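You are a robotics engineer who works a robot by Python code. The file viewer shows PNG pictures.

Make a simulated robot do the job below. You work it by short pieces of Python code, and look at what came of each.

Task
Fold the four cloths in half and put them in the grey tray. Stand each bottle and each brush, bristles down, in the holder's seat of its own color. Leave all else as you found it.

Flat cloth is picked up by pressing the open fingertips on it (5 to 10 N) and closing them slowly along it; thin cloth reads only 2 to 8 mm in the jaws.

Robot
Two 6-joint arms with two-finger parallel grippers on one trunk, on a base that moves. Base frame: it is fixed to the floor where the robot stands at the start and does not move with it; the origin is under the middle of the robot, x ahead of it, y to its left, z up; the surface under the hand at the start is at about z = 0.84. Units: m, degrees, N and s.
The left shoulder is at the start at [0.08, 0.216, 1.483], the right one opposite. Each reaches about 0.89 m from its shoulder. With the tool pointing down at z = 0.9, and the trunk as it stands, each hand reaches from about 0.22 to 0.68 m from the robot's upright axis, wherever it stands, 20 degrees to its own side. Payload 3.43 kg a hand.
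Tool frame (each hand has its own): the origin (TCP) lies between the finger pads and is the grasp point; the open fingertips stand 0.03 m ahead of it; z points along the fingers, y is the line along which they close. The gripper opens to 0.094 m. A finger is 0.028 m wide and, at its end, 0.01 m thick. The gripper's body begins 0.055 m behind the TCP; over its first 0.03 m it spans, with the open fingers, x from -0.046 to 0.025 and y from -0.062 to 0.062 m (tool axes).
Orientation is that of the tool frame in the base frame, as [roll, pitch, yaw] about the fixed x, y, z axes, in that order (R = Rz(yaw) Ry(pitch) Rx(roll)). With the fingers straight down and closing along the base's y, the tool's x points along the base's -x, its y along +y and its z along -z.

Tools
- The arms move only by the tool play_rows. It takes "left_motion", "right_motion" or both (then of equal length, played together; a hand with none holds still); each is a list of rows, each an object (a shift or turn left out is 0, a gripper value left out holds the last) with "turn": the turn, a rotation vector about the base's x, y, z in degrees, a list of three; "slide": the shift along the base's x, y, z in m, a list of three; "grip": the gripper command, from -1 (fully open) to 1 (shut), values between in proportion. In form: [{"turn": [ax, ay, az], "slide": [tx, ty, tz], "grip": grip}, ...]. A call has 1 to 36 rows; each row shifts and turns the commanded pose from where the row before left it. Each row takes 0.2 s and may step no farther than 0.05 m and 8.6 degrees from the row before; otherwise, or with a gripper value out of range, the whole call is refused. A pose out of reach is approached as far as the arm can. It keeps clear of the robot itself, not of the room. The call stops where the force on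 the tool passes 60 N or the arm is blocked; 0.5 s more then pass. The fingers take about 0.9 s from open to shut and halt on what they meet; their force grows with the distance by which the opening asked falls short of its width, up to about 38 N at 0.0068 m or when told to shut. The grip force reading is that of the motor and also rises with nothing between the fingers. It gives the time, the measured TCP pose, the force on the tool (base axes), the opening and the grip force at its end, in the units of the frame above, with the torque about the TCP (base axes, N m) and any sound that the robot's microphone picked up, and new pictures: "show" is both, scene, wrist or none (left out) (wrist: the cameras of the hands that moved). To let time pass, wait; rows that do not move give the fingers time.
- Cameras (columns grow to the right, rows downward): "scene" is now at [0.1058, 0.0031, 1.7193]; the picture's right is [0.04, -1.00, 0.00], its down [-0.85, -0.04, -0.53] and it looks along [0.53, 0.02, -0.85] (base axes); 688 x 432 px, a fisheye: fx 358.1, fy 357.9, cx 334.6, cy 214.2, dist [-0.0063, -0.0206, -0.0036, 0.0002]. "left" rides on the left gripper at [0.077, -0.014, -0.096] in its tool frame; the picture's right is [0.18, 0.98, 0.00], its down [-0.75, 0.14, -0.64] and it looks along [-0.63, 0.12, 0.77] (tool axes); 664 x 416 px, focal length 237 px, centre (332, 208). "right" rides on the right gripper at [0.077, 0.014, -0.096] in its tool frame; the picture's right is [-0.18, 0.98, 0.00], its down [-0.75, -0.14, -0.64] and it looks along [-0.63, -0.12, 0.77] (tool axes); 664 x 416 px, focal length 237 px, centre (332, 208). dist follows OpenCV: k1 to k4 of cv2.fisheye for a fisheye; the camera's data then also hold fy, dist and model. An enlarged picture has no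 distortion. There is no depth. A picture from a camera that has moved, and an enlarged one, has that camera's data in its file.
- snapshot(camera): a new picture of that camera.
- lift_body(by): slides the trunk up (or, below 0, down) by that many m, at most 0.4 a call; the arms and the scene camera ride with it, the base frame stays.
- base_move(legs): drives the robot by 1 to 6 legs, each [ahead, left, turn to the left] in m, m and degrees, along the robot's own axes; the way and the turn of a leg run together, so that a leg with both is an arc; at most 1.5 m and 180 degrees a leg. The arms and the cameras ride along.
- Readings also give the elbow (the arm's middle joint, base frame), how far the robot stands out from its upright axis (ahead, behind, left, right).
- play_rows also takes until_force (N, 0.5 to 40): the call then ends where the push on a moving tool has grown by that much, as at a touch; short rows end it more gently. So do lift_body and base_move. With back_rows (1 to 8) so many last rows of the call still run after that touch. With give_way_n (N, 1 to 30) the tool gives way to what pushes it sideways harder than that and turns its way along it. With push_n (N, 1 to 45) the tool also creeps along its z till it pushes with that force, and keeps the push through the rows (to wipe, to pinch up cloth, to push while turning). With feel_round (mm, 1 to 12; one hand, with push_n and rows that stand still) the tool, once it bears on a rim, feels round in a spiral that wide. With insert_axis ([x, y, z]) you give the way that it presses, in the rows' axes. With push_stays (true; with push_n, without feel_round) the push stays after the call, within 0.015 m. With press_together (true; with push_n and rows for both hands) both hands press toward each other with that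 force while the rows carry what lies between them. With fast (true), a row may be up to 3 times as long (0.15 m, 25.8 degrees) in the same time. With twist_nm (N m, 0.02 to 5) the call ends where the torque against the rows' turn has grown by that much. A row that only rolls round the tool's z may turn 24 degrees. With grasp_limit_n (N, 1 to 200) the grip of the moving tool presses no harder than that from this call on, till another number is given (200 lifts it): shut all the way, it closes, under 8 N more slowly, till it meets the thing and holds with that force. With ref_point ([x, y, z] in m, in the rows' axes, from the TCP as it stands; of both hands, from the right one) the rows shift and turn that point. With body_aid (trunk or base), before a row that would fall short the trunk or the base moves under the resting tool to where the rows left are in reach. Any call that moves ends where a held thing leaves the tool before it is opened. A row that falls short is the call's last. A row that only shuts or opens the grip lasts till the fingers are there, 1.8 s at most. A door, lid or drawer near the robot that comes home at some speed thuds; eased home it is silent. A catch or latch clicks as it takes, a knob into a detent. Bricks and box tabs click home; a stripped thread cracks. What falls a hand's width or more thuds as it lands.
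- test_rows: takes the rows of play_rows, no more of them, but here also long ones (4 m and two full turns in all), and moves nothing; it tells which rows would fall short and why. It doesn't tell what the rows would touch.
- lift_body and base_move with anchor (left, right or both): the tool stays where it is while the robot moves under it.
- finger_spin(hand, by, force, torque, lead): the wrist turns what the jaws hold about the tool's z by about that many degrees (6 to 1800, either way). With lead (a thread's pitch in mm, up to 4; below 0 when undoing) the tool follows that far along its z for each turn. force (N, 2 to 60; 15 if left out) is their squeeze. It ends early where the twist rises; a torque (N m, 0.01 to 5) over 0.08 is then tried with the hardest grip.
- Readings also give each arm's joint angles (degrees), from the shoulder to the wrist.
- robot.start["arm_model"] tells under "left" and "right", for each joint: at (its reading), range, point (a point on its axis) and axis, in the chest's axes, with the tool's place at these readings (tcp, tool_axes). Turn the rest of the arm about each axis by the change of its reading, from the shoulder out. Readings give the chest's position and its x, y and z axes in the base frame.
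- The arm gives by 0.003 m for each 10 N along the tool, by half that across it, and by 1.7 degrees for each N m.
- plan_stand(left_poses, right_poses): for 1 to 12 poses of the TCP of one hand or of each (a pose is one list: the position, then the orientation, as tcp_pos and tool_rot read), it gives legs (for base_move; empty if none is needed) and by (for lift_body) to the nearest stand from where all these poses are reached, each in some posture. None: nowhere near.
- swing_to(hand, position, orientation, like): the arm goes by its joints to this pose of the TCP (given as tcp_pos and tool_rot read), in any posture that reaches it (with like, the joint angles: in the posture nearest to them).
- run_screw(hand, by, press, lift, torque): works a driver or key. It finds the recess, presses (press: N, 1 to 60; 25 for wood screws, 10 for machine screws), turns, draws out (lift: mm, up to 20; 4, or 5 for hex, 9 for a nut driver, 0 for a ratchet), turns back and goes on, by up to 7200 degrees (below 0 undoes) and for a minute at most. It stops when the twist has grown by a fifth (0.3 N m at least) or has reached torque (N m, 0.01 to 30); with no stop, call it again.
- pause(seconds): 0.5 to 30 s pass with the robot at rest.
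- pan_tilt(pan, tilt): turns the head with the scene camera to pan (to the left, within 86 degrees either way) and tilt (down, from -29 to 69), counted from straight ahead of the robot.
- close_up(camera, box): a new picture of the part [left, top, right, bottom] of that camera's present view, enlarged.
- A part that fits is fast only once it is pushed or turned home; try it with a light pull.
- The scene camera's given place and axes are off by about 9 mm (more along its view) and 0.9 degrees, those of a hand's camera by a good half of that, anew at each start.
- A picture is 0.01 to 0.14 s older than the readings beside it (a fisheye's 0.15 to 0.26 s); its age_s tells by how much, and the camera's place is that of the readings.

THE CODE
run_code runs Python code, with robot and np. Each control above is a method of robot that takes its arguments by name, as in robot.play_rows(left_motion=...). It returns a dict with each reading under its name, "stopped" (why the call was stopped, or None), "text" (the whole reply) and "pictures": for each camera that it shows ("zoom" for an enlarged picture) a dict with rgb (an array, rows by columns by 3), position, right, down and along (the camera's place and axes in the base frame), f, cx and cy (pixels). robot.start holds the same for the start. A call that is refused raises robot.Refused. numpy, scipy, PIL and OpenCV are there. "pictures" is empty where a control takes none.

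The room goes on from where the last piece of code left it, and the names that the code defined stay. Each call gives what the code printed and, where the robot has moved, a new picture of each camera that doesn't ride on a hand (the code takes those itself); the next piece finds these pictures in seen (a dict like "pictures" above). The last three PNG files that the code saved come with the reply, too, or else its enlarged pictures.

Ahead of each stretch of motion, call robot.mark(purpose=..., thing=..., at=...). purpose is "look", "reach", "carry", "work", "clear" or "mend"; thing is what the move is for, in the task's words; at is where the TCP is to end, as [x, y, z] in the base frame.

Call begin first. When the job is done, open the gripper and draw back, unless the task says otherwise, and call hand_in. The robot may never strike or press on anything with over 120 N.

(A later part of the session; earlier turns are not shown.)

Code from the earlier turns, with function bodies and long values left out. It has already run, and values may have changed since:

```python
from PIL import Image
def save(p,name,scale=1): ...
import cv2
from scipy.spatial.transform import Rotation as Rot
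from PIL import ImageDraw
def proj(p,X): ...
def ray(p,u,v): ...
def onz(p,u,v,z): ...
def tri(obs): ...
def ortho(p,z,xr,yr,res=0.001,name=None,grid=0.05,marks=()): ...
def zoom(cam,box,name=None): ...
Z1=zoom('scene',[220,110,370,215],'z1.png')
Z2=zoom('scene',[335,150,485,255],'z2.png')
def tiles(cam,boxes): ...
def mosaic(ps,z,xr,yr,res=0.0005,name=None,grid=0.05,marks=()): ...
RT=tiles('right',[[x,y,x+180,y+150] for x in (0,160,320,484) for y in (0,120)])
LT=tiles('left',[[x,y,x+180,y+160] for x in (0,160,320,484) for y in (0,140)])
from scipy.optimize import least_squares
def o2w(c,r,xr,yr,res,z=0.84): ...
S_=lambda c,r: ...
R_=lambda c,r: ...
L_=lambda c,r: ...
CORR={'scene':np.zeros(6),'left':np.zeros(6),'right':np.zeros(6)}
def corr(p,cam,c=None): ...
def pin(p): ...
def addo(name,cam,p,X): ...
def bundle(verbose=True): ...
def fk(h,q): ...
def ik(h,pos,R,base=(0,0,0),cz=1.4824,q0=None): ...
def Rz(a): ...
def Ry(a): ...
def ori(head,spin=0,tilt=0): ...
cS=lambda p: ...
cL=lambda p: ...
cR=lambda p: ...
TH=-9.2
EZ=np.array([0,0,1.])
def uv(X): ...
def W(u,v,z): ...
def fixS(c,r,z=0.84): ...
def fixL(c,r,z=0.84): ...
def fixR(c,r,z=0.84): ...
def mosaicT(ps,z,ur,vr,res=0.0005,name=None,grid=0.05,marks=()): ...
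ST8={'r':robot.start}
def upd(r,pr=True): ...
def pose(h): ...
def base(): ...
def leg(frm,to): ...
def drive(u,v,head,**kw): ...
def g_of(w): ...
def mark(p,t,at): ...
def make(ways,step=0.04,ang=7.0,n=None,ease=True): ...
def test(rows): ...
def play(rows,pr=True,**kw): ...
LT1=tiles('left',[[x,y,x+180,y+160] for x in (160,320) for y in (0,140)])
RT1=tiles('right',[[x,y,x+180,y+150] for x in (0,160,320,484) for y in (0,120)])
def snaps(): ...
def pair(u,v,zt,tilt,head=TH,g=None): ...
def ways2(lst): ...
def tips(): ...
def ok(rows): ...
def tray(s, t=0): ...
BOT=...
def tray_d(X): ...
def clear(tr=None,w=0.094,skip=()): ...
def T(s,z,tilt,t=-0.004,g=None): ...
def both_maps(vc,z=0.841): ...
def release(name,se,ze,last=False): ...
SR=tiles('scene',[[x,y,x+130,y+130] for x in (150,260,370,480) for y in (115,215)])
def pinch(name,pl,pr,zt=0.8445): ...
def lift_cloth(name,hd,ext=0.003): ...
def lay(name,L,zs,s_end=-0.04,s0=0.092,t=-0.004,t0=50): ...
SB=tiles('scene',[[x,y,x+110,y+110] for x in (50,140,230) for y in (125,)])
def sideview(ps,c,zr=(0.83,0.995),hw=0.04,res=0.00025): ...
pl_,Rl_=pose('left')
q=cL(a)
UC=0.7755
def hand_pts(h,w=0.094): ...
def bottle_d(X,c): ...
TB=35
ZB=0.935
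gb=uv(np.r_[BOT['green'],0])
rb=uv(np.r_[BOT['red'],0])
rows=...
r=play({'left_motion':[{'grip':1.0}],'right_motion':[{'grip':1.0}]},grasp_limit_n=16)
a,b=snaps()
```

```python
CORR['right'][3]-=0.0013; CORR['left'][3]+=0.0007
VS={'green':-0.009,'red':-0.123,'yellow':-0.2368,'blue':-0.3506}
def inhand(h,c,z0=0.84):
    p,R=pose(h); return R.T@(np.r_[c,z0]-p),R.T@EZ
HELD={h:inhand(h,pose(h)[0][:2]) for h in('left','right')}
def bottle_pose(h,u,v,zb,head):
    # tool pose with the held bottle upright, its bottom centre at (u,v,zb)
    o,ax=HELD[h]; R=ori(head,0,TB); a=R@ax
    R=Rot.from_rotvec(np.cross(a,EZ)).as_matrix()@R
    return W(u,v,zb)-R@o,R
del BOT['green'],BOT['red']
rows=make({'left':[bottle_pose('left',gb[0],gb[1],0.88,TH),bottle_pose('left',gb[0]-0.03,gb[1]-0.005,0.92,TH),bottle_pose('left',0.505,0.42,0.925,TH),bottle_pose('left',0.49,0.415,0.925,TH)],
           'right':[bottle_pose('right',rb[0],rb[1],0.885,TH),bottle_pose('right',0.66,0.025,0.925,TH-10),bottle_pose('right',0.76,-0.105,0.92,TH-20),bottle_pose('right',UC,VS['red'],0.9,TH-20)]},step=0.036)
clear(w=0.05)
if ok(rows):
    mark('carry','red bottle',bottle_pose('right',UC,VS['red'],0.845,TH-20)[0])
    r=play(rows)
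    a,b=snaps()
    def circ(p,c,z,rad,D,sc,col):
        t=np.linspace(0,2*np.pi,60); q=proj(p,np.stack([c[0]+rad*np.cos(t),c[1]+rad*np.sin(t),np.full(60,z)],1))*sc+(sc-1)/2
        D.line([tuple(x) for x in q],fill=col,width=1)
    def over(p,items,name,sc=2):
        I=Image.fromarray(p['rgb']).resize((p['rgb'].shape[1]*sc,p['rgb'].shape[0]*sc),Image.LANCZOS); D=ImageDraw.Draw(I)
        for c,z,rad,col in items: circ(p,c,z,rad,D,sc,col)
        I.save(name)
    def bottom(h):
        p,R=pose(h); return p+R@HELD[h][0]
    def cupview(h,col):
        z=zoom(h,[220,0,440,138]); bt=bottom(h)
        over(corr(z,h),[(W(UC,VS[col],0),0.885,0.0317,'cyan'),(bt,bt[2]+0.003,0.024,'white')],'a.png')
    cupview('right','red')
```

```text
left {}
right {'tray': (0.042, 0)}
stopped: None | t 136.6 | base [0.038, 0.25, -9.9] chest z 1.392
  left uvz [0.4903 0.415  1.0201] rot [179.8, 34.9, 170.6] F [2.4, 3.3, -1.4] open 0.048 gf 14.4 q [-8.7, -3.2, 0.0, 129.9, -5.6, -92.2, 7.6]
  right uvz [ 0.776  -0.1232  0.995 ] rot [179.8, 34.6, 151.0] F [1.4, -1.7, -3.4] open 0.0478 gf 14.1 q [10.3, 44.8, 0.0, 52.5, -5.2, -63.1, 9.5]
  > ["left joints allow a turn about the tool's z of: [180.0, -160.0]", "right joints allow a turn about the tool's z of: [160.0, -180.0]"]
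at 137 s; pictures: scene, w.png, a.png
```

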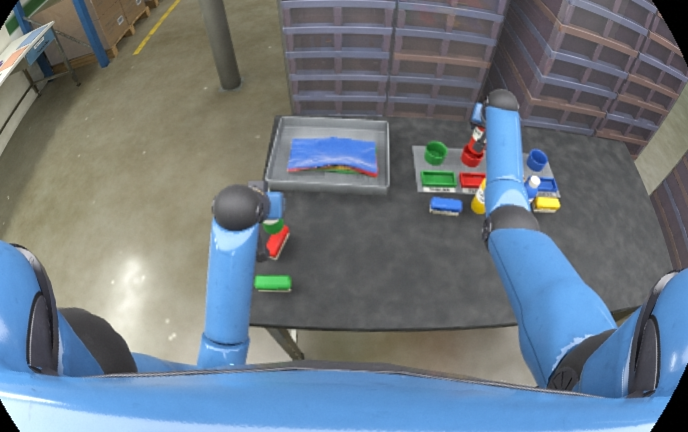

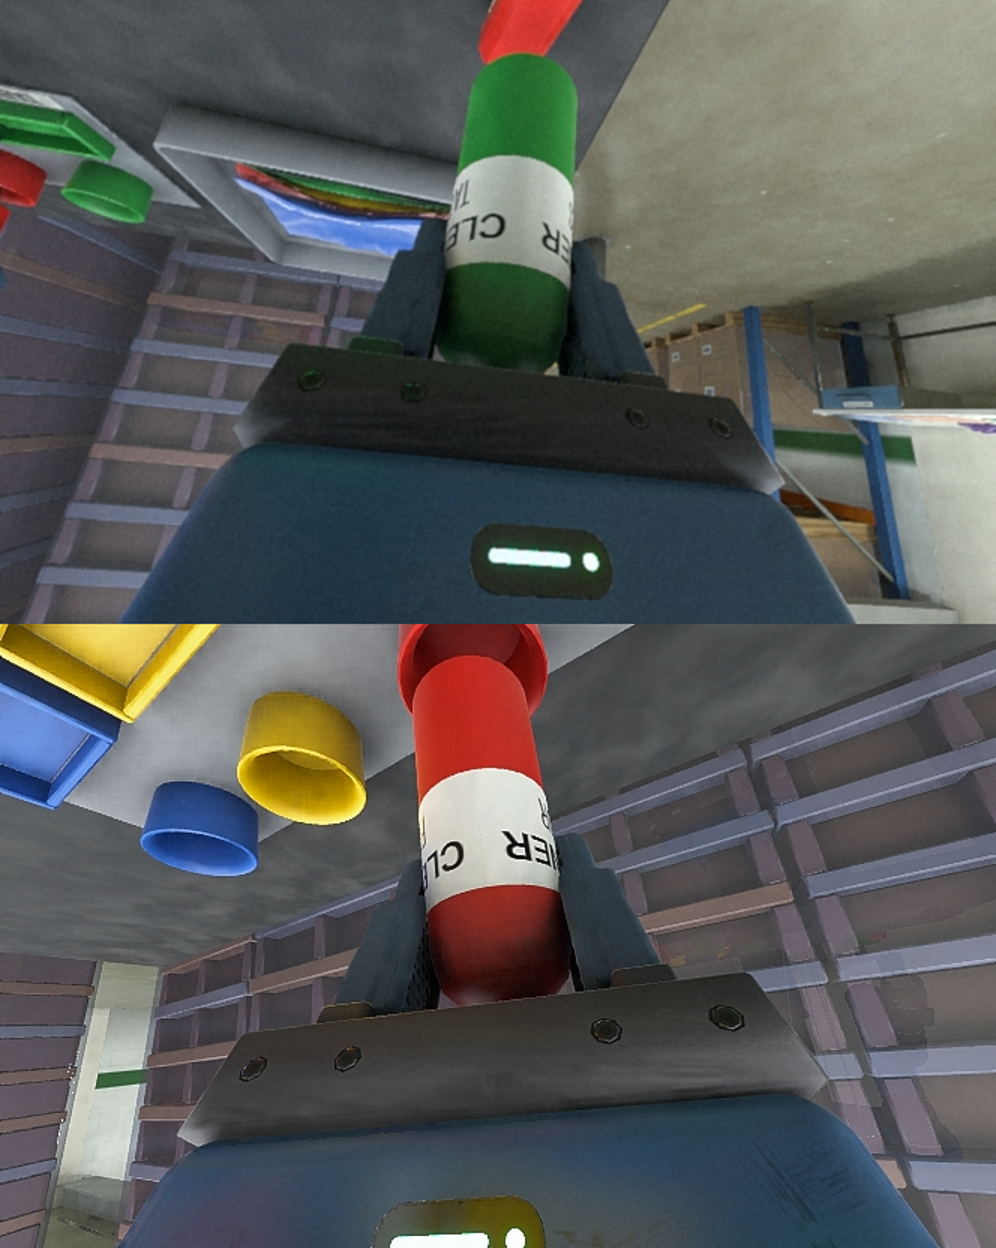

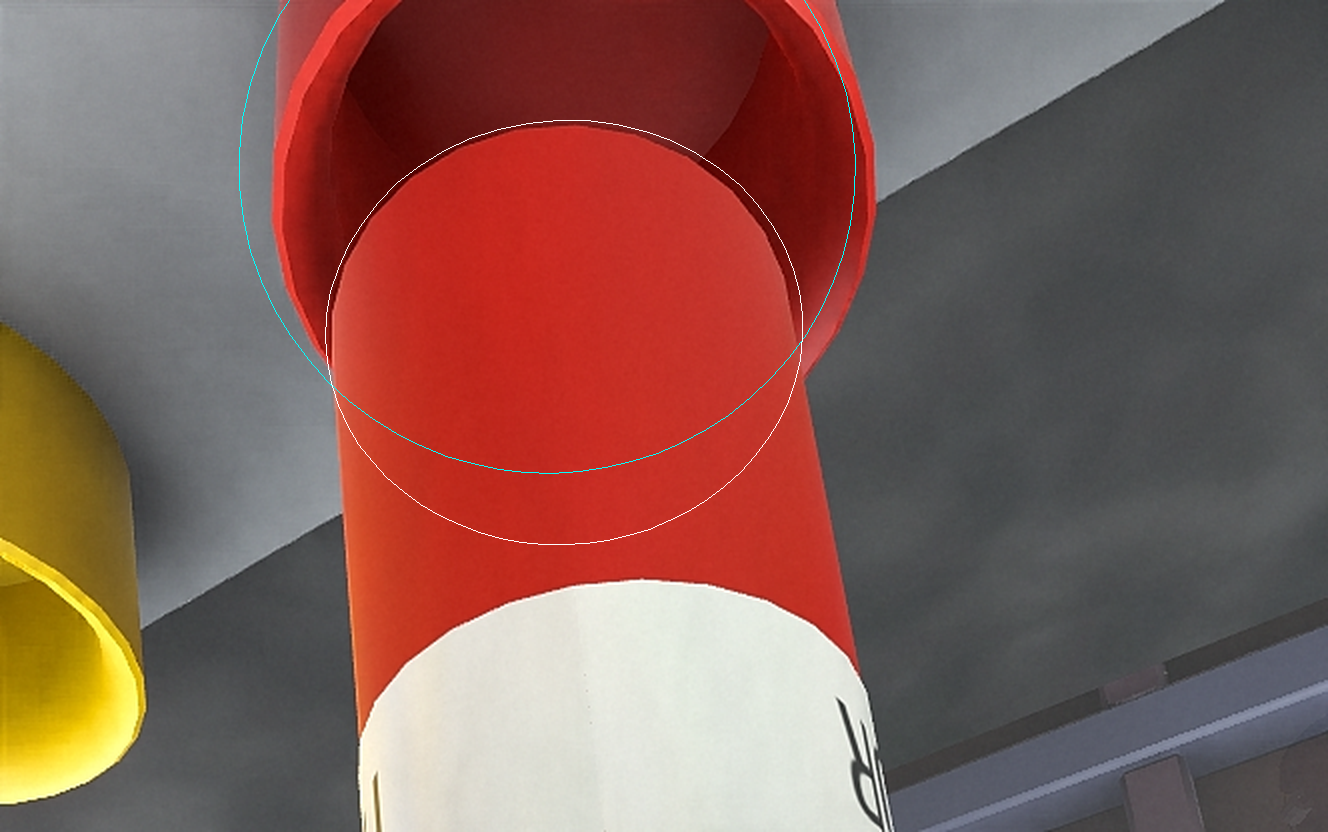

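```python
def fitcirc(p,pts,z,rad=None,sc=2):
    X=np.array([onz(p,(a-(sc-1)/2)/sc,(b-(sc-1)/2)/sc,z)[:2] for a,b in pts])
    f=lambda v:np.linalg.norm(X-v[:2],axis=1)-(rad or v[2])
    s=least_squares(f,np.r_[X.mean(0),0.03]); return uv(np.r_[s.x[:2],z]),s.x[2],s.fun.round(4)
zr=cR(zoom('right',[220,0,440,138]))
rim=[(274,190),(875,190),(345,0),(805,0),(325,360),(838,335),(290,95),(853,80)]
print(fitcirc(zr,rim,0.885)); cc=fitcirc(zr,rim,0.885,0.0315); print(cc)
bt=bottom('right'); print(uv(bt))
print(fitcirc(zr,[(570,126),(430,163),(350,252),(700,160),(778,255),(795,330),(333,320)],bt[2]+0.002))
```

```text
(array([ 0.779, -0.122,  0.885]), np.float64(0.03159649153259103), array([-0.0001, -0.0001,  0.0002, -0.0001, -0.0001,  0.0003,  0.0001, -0.0002]))
(array([ 0.7789, -0.1219,  0.885 ]), np.float64(0.03), array([-0.0001, -0.    ,  0.0002, -0.    , -0.    ,  0.0004,  0.0001, -0.0001]))
[ 0.7758 -0.1233  0.8998]
(array([ 0.7761, -0.1236,  0.9018]), np.float64(0.023391327896389588), array([-0.0001,  0.0001,  0.0001,  0.0002, -0.0001,  0.0001, -0.0001]))
at 137 s; pictures: 243_zoom.png
```

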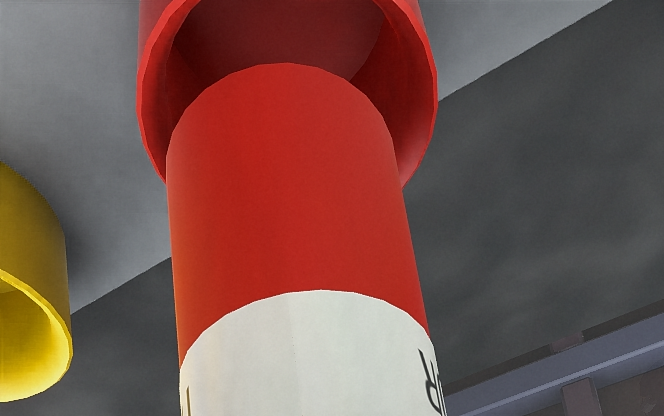

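```python
def lower(h,du,dv,dz,first=0.008,step=0.006,f=6):
    d=W(du,dv,0); n=int(np.ceil((dz-first)/step))
    rows=[{'slide':(d-EZ*first).tolist()}]+[{'slide':[0,0,-(dz-first)/n]}]*n
    rows={h+'_motion':rows}; assert ok(rows)
    return play(rows,until_force=f)
p,R=pose('right'); ST8['traj']={'right':(np.array([p+W(0.003,0.002,-0.056)]),np.array([R]))}; clear(w=0.075)
r=lower('right',0.0028,0.0017,0.060)
print(uv(bottom('right')))
a,b=snaps()
```

```text
right {'yellow': (0.033, 0)}
stopped: stopped in row 10 (right hand): the force on the tool changed by as much as was asked; the commanded pose now lies on the row's line, as far along as the tool got | t 139.7 | base [0.0381, 0.2499, -9.9] chest z 1.3919
  left uvz [0.4908 0.4149 1.0198] rot [179.8, 34.9, 170.6] F [0.6, 1.5, -2.2] open 0.048 gf 13.9 q [-8.7, -3.2, 0.0, 129.9, -5.6, -92.2, 7.6]
  right uvz [ 0.7797 -0.1209  0.9411] rot [179.7, 34.6, 151.0] F [-0.6, -3.3, -4.6] open 0.0478 gf 14.1 q [10.0, 46.9, 0.0, 38.8, -6.1, -51.5, 11.1]
  > ["right joints allow a turn about the tool's z of: [160.0, -180.0]", "stopped in row 10 (right hand): the force on the tool changed by as much as was asked; the commanded pose now lies on the row's line, as far along as the tool got"]
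[ 0.7795 -0.1208  0.8459]
at 140 s; pictures: scene, w.png
```

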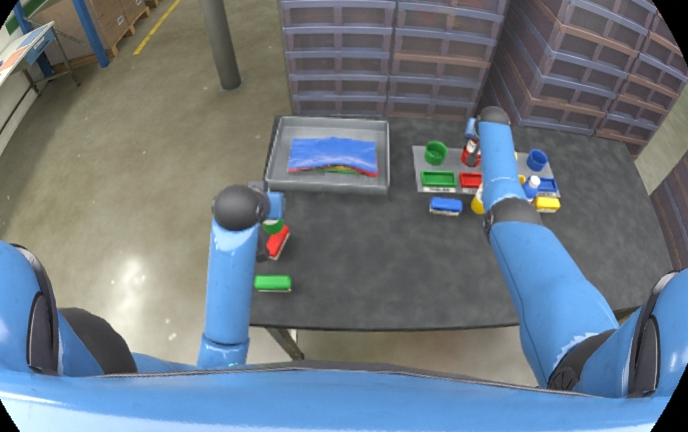

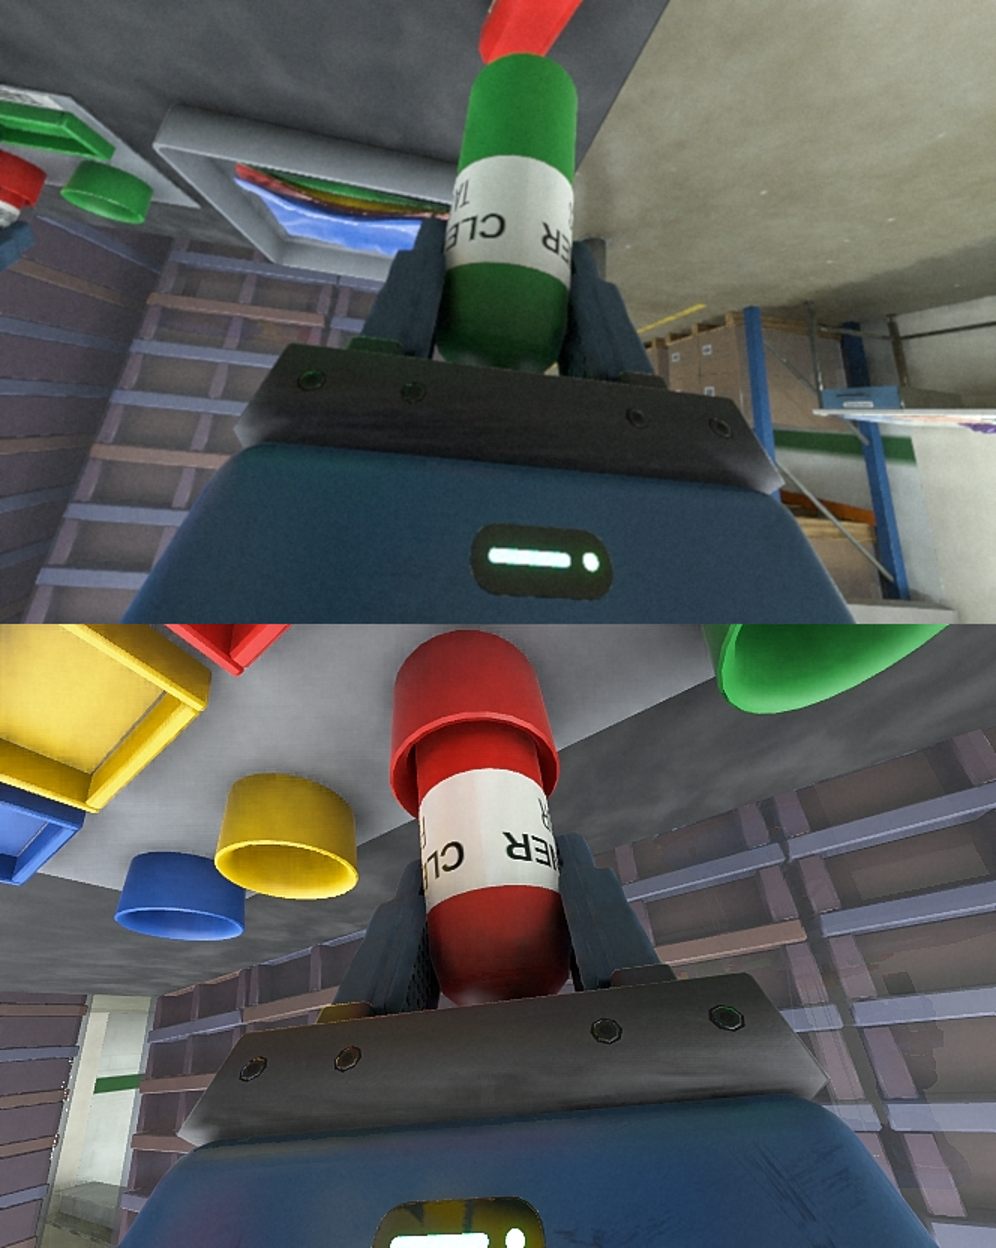

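```python
def letgo(h,name,then,w=0.075,back=0.05):
    p,R=pose(h); mark('clear',name,then[-1][0])
    r=play({h+'_motion':[{'grip':g_of(w)}]},pr=False)
    rows=make({h:[(p-R[:,2]*back+EZ*0.012,R)]+then},step=0.04); clear(w=w); assert ok(rows)
    return play(rows)
BOT['red']=bottom('right')[:2]
r=letgo('right','red bottle',[(W(0.68,-0.08,1.045),ori(TH-12,0,TB),-1),(W(0.56,0.0,1.05),ori(TH,0,TB),-1)])
assert not r['stopped']
mark('carry','green bottle',bottle_pose('left',UC,VS['green'],0.846,TH)[0])
r=drive(0.035,-0.165,TH)
print(uv(np.r_[base()[:2],0]))
a,b=snaps()
SH=tiles('scene',[[x,y,x+130,y+130] for x in (110,220,330) for y in (110,215)])
mosaicT([cS(p) for p in SH],0.84,(0.3,0.95),(-0.5,0.52),0.0007,'o1.png');
```

```text
right {'yellow': (0.034, 7), 'red': (0.012, 0)}
stopped: None | t 143.2 | base [0.038, 0.2499, -9.9] chest z 1.392
  left uvz [0.4901 0.4152 1.0202] rot [179.9, 34.9, 170.6] F [2.3, 1.3, -1.6] open 0.048 gf 14.0 q [-8.7, -3.2, 0.0, 129.9, -5.6, -92.2, 7.6]
  right uvz [0.5599 0.0006 1.0494] rot [-179.9, 35.0, 170.7] F [0.4, -2.1, -1.2] open 0.0938 gf 0.0 q [4.1, 10.1, 0.0, 119.9, 2.7, -95.0, -3.8]
  > ["right joints allow a turn about the tool's z of: [170.0, -160.0]"]
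stopped: None | t 146.2 | base [0.0057, -0.1803, -9.7] chest z 1.392
  left uvz [ 0.5234 -0.0052  1.02  ] rot [-180.0, 34.9, 171.2] F [-0.7, 1.4, -2.1] open 0.048 gf 14.5 q [-8.7, -3.2, 0.0, 129.9, -5.5, -92.2, 7.6]
  right uvz [ 0.5971 -0.4194  1.0499] rot [-179.8, 35.0, 171.3] F [-0.9, -4.2, -1.9] open 0.0938 gf 0.1 q [4.1, 10.2, 0.0, 119.8, 2.8, -95.0, -3.8]
[ 0.0345 -0.1771  0.    ]
at 146 s; pictures: scene, w.png, o1.png
```

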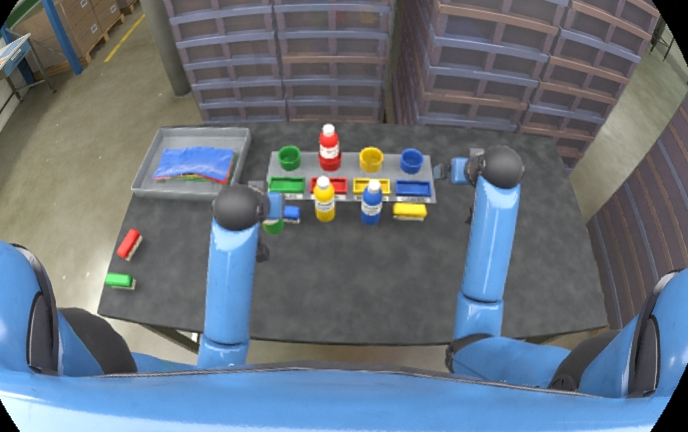

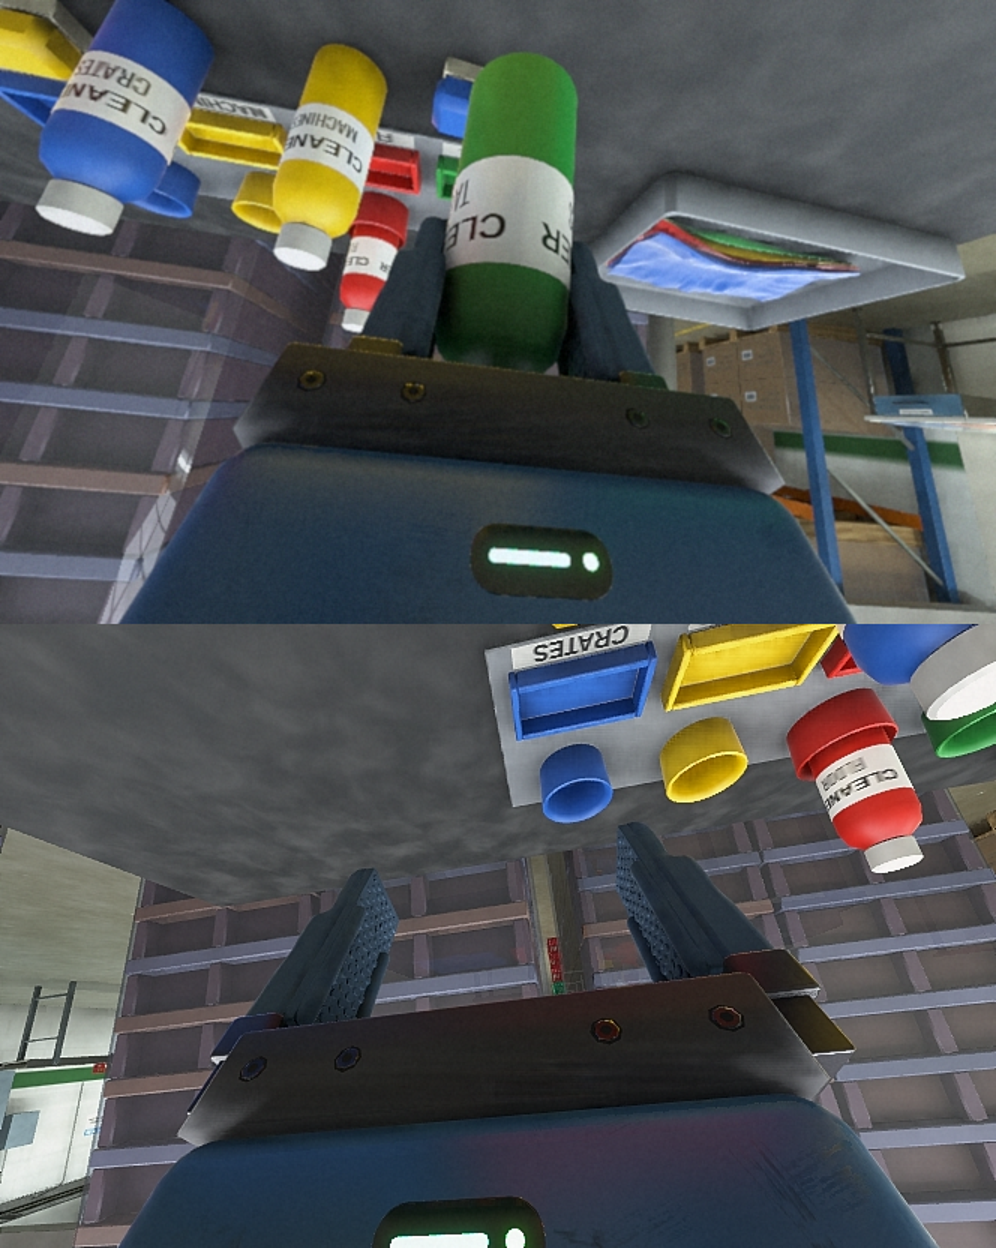

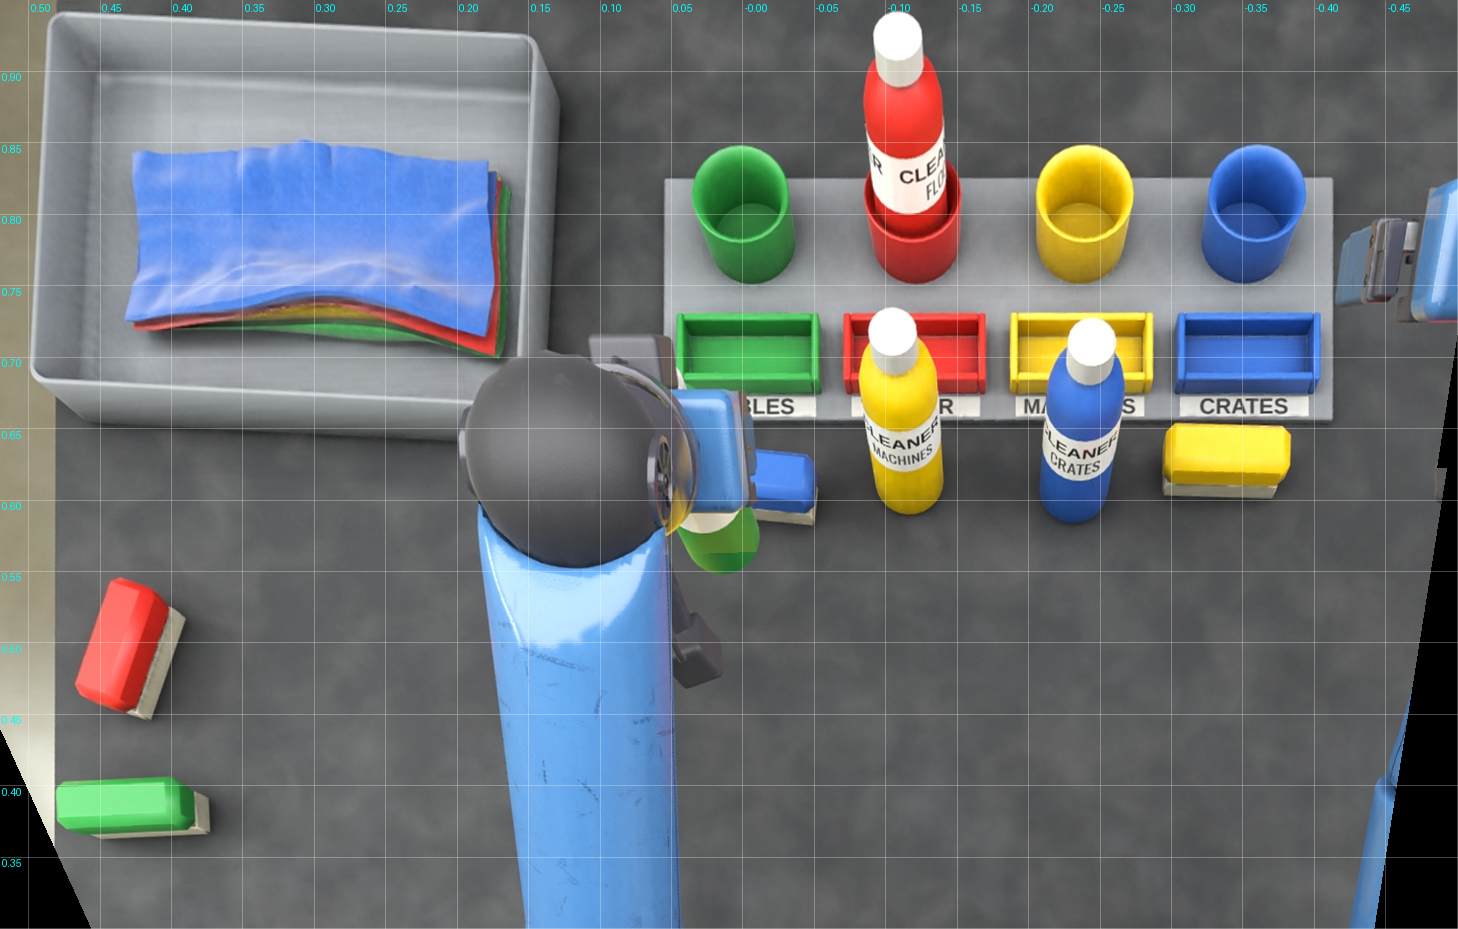

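```python
BOT['blue']=W(0.606,-0.2322,0)[:2]; bb=uv(np.r_[BOT['blue'],0])
rows=make({'left':[bottle_pose('left',0.66,-0.006,0.925,TH-2),bottle_pose('left',0.755,VS['green'],0.918,TH-4),bottle_pose('left',UC,VS['green'],0.9,TH-4)],
           'right':[(W(0.57,-0.32,1.045),ori(TH,0,TB),-1),(W(bb[0]-0.045,bb[1]-0.006,1.025),ori(TH,0,TB),-1),(W(bb[0]-0.045,bb[1],0.985),ori(TH,0,TB),-1)]},step=0.036)
clear(w=0.094)
if ok(rows):
    r=play(rows)
    a,b=snaps()
    cupview('left','green'); zl=cL(zoom('left',[220,0,440,138]))
    Image.fromarray(sideview([cR(b)],BOT['blue'])).save('b.png')
```

```text
left {'yellow': (0.037, 4), 'red': (0.032, 10)}
right {'yellow': (0.042, 10), 'blue': (0.03, 10)}
stopped: None | t 148.5 | base [0.0064, -0.1779, -9.9] chest z 1.392
  left uvz [ 0.7762 -0.0114  0.9946] rot [179.7, 35.1, 166.7] F [-0.5, 3.0, -1.3] open 0.048 gf 14.0 q [-4.0, 33.0, 0.0, 73.5, -0.6, -71.3, 0.5]
  right uvz [ 0.5619 -0.2345  0.9845] rot [179.8, 34.9, 170.7] F [0.3, -2.4, 1.1] open 0.0938 gf 0.0 q [-26.0, 5.3, 0.0, 113.1, -14.2, -86.2, 22.4]
  > ["left joints allow a turn about the tool's z of: [170.0, -170.0]", "right joints allow a turn about the tool's z of: [150.0, -190.0]"]
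at 149 s; pictures: scene, w.png, a.png, b.png
```

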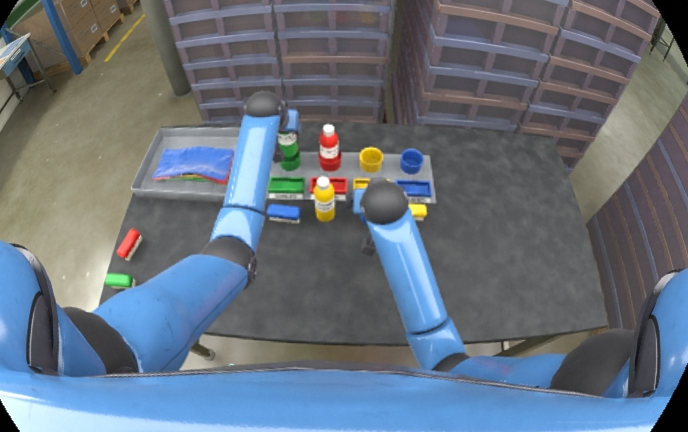

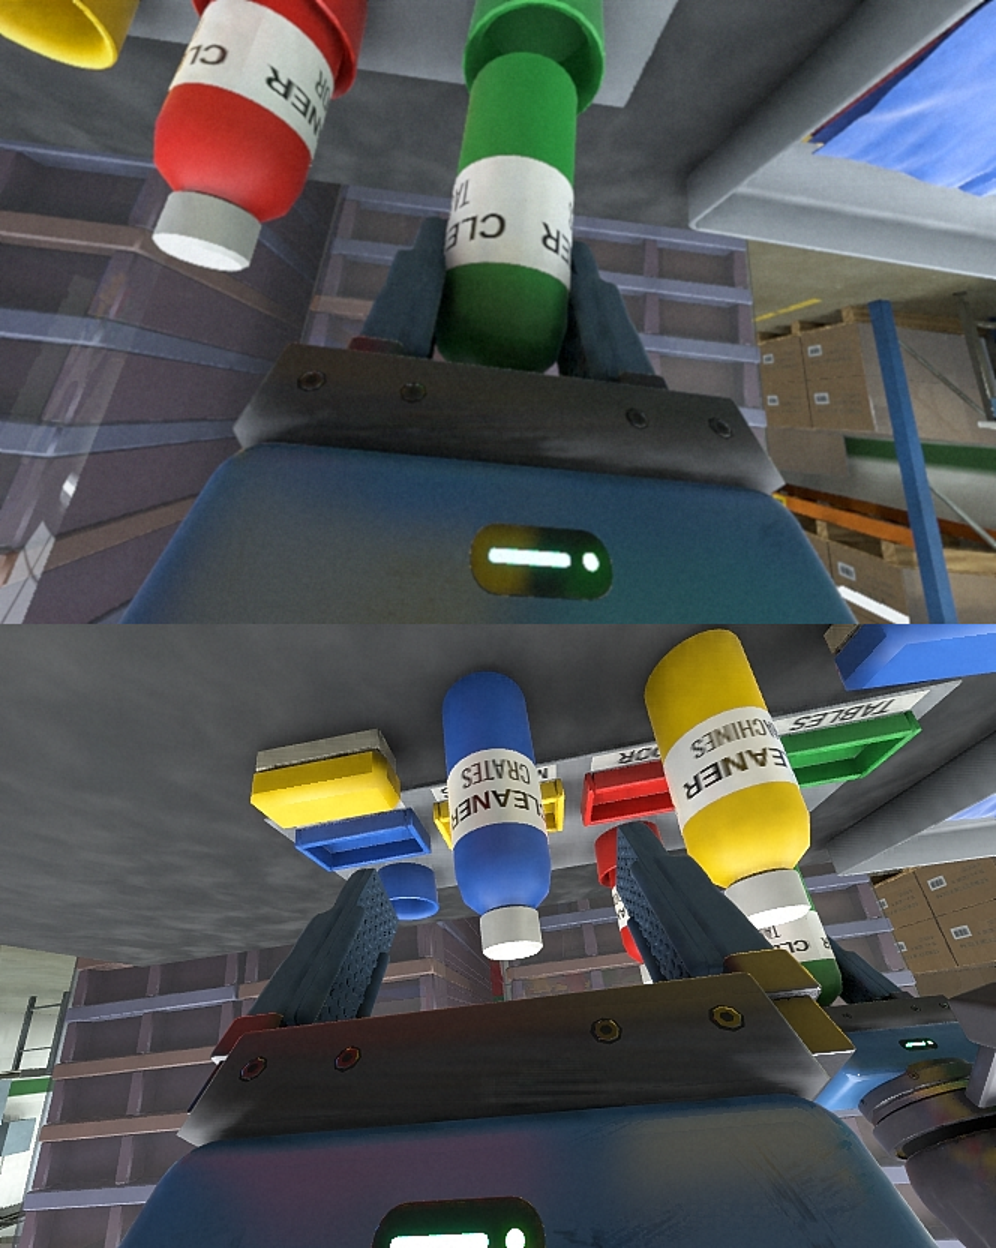

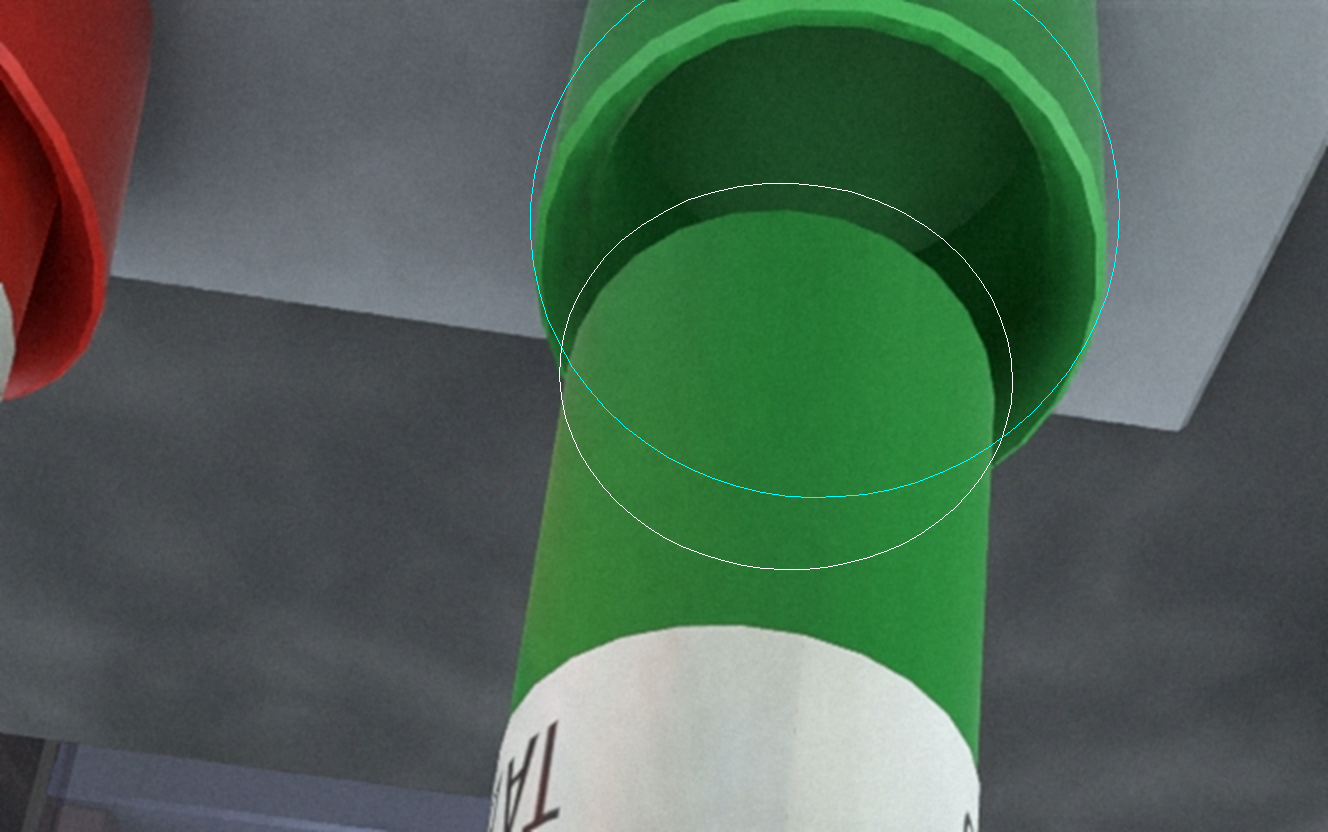

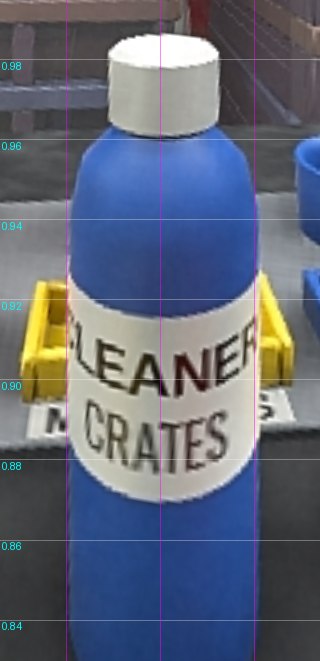

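```python
cg=fitcirc(zl,[(538,260),(548,335),(1106,250),(1090,340),(1020,448),(1065,105),(590,95),(700,14),(950,12)],0.885); print(cg)
bt=bottom('left'); print(uv(bt))
bg=fitcirc(zl,[(775,210),(680,228),(600,290),(570,360),(870,228),(945,280),(993,390)],bt[2]+0.002); print(bg)
print(fitcirc(zl,[(725,625),(620,638),(535,684),(810,635),(910,680),(965,740)],bt[2]+0.042))
zb=cR(zoom('right',[220,0,440,138])); save(zb,'a.png',2)
```

```text
(array([ 0.7793, -0.0086,  0.885 ]), np.float64(0.03161076140641393), array([-0.0003, -0.    , -0.0004, -0.0003,  0.0005,  0.0001,  0.0003,  0.    ,  0.0001]))
[ 0.7766 -0.0113  0.8996]
(array([ 0.7788, -0.0117,  0.9016]), np.float64(0.022923441484422137), array([-0.    ,  0.0001,  0.    , -0.    ,  0.    , -0.0001,  0.    ]))
(array([ 0.7884, -0.0114,  0.9416]), np.float64(0.025044337732470997), array([-0.    , -0.0001,  0.    ,  0.0001, -0.0001,  0.    ]))
at 149 s; pictures: a.png
```

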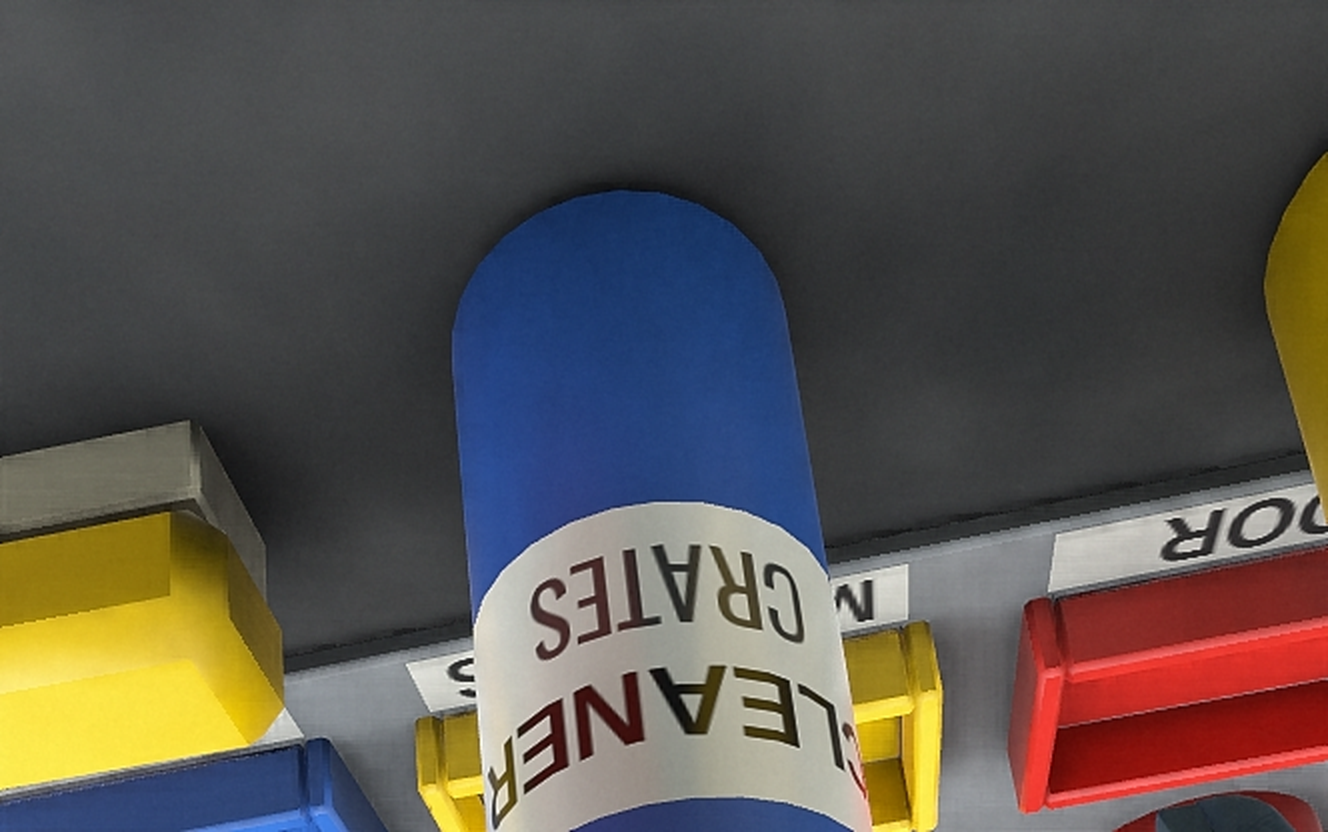

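```python
cb=fitcirc(zb,[(625,190),(530,215),(470,280),(452,345),(720,212),(775,275)],0.842); print(cb)
bb=np.array([np.clip(cb[0][0],0.604,0.609),cb[0][1]]); BOT['blue']=W(*bb,0)[:2]
p,R=pose('left'); d=W(0.0005,0.003,0); z0=bottom('left')[2]
rows=make({'left':[(p+d+EZ*(0.89-z0),R),(p+d+EZ*(0.852-z0),R)],
           'right':[(W(bb[0]-0.03,bb[1],0.968),ori(TH,0,TB),g_of(0.085)),(W(*bb,ZB),ori(TH,0,TB),g_of(0.072))]},step=0.016); clear(w=0.072)
assert ok(rows)
mark('carry','green bottle',p+d+EZ*(0.846-z0))
r=play(rows); assert not r['stopped']
r=play({'left_motion':[{'slide':[0,0,-0.003]}]*4},until_force=6)
print(uv(bottom('left')))
a,b=snaps()
```

```text
(array([ 0.6084, -0.2328,  0.842 ]), np.float64(0.023647791685634894), array([-0.0002,  0.0002, -0.0001,  0.    ,  0.0001, -0.    ]))
left {'red': (0.034, 7)}
right {'yellow': (0.037, 4), 'blue': (0.006, 7)}
stopped: None | t 151.0 | base [0.0065, -0.1778, -9.9] chest z 1.392
  left uvz [ 0.7764 -0.0079  0.9477] rot [179.7, 35.1, 166.7] F [0.5, 2.6, -3.2] open 0.048 gf 14.3 q [-3.6, 32.1, 0.0, 66.5, -0.4, -63.5, 0.1]
  right uvz [ 0.6079 -0.2325  0.935 ] rot [179.9, 35.0, 170.7] F [-1.9, -3.4, -2.9] open 0.0737 gf 0.1 q [-23.5, 9.5, 0.0, 98.4, -13.3, -75.5, 22.6]
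  > ["left joints allow a turn about the tool's z of: [170.0, -170.0]", "right joints allow a turn about the tool's z of: [150.0, -190.0]"]
stopped: stopped in row 4 (left hand): the force on the tool changed by as much as was asked; the commanded pose now lies on the row's line, as far along as the tool got | t 152.5 | base [0.0065, -0.1778, -9.9] chest z 1.3919
  left uvz [ 0.7768 -0.0077  0.9414] rot [179.7, 35.0, 166.7] F [0.4, 3.5, -1.3] open 0.048 gf 14.1 q [-3.6, 32.1, 0.0, 65.4, -0.3, -62.5, 0.1]
  right uvz [ 0.6081 -0.2326  0.9348] rot [179.9, 35.0, 170.8] F [-1.8, -3.2, -3.1] open 0.0737 gf 0.1 q [-23.5, 9.5, 0.0, 98.4, -13.3, -75.5, 22.6]
  > ["left joints allow a turn about the tool's z of: [170.0, -170.0]", "stopped in row 4 (left hand): the force on the tool changed by as much as was asked; the commanded pose now lies on the row's line, as far along as the tool got"]
[ 0.777  -0.0076  0.8464]
at 152 s; pictures: scene, w.png
```

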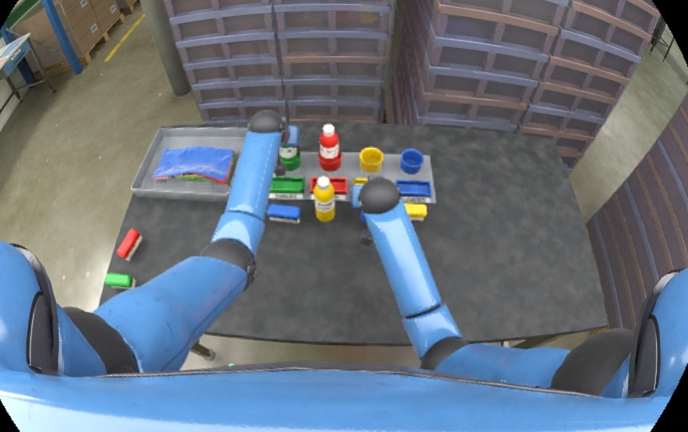

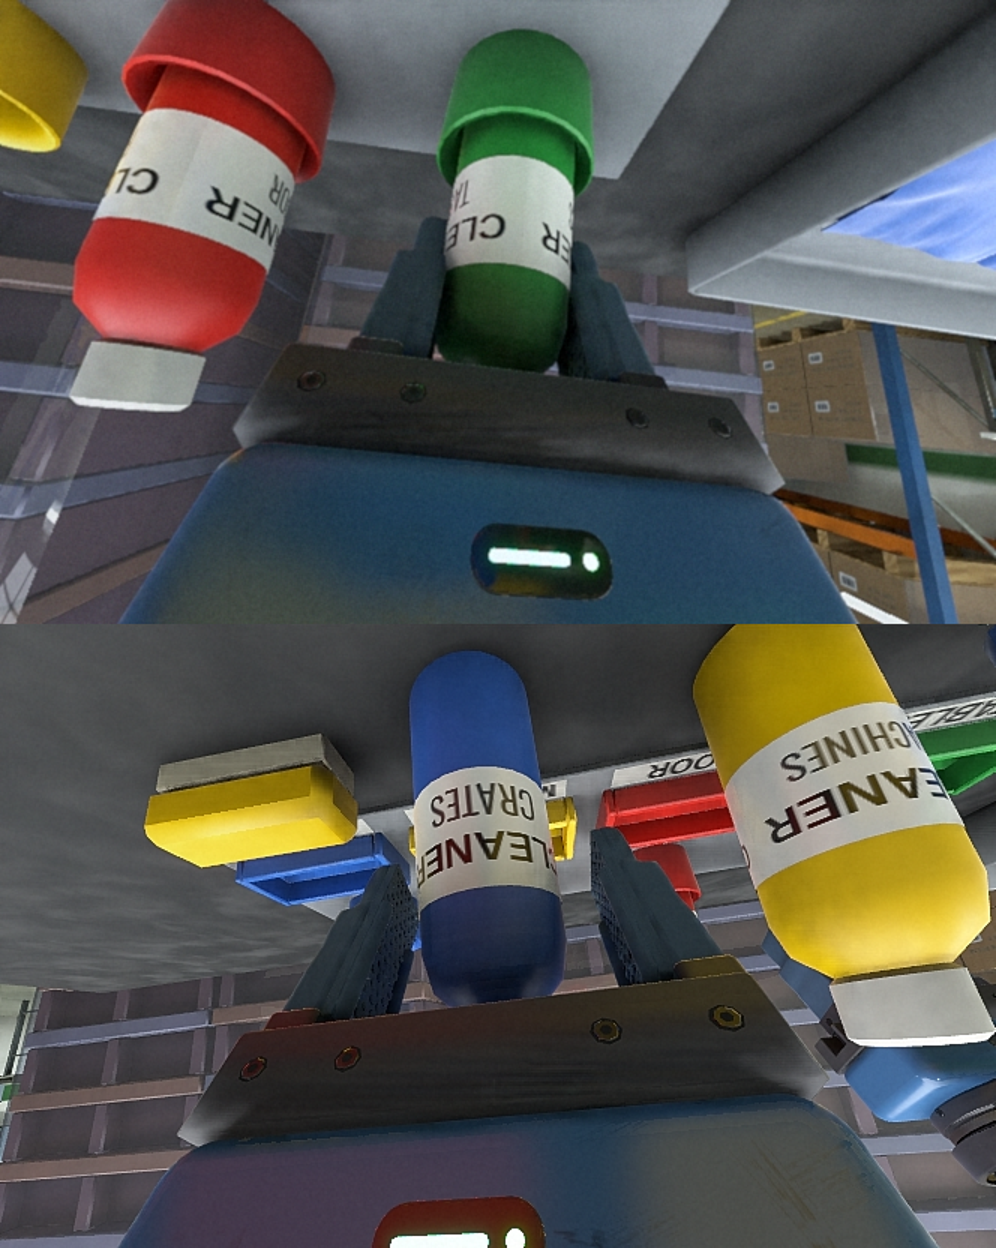

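```python
BOT['green']=bottom('left')[:2]
mark('reach','blue bottle',pose('right')[0])
r=play({'left_motion':[{'grip':g_of(0.075)}],'right_motion':[{'grip':1.0}]},grasp_limit_n=16)
HELD['right']=inhand('right',pose('right')[0][:2]); del BOT['blue']
def multi(views,z,ur,vr,res,name,grid=0.02):
    ims=[]
    for ps in views:
        mosaicT(ps,z,ur,vr,res,name,grid=grid); ims.append(np.array(Image.open(name)))
    Image.fromarray(np.hstack(ims)).save(name)
multi([[cL(p) for p in LT1],[cL(p) for p in LT],[cS(p) for p in SH]],0.878,(0.34,0.54),(0.355,0.475),0.00025,'a.png')
ims=[]
for ps in ([cR(p) for p in RT],[cR(p) for p in RT1],[cS(p) for p in SH],[cS(p) for p in SR]):
    mosaicT(ps,0.878,(0.57,0.65),(-0.40,0.05),0.0003,'b.png',grid=0.02); ims.append(np.array(Image.open('b.png')))
Image.fromarray(np.vstack(ims)).save('b.png')
```

```text
stopped: None | t 155.2 | base [0.0065, -0.1778, -9.9] chest z 1.392
  left uvz [ 0.7766 -0.0079  0.9407] rot [179.7, 35.0, 166.7] F [1.6, 1.6, 0.2] open 0.075 gf 0.1 q [-3.6, 32.2, 0.0, 65.1, -0.3, -62.2, 0.1]
  right uvz [ 0.608  -0.2329  0.9353] rot [179.9, 34.8, 170.7] F [-1.2, -5.0, -2.0] open 0.048 gf 14.5 q [-23.4, 9.6, 0.0, 98.4, -13.2, -75.7, 22.6]
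  > ["left joints allow a turn about the tool's z of: [170.0, -170.0]", "right joints allow a turn about the tool's z of: [150.0, -190.0]"]
at 155 s; pictures: scene, a.png, b.png
```

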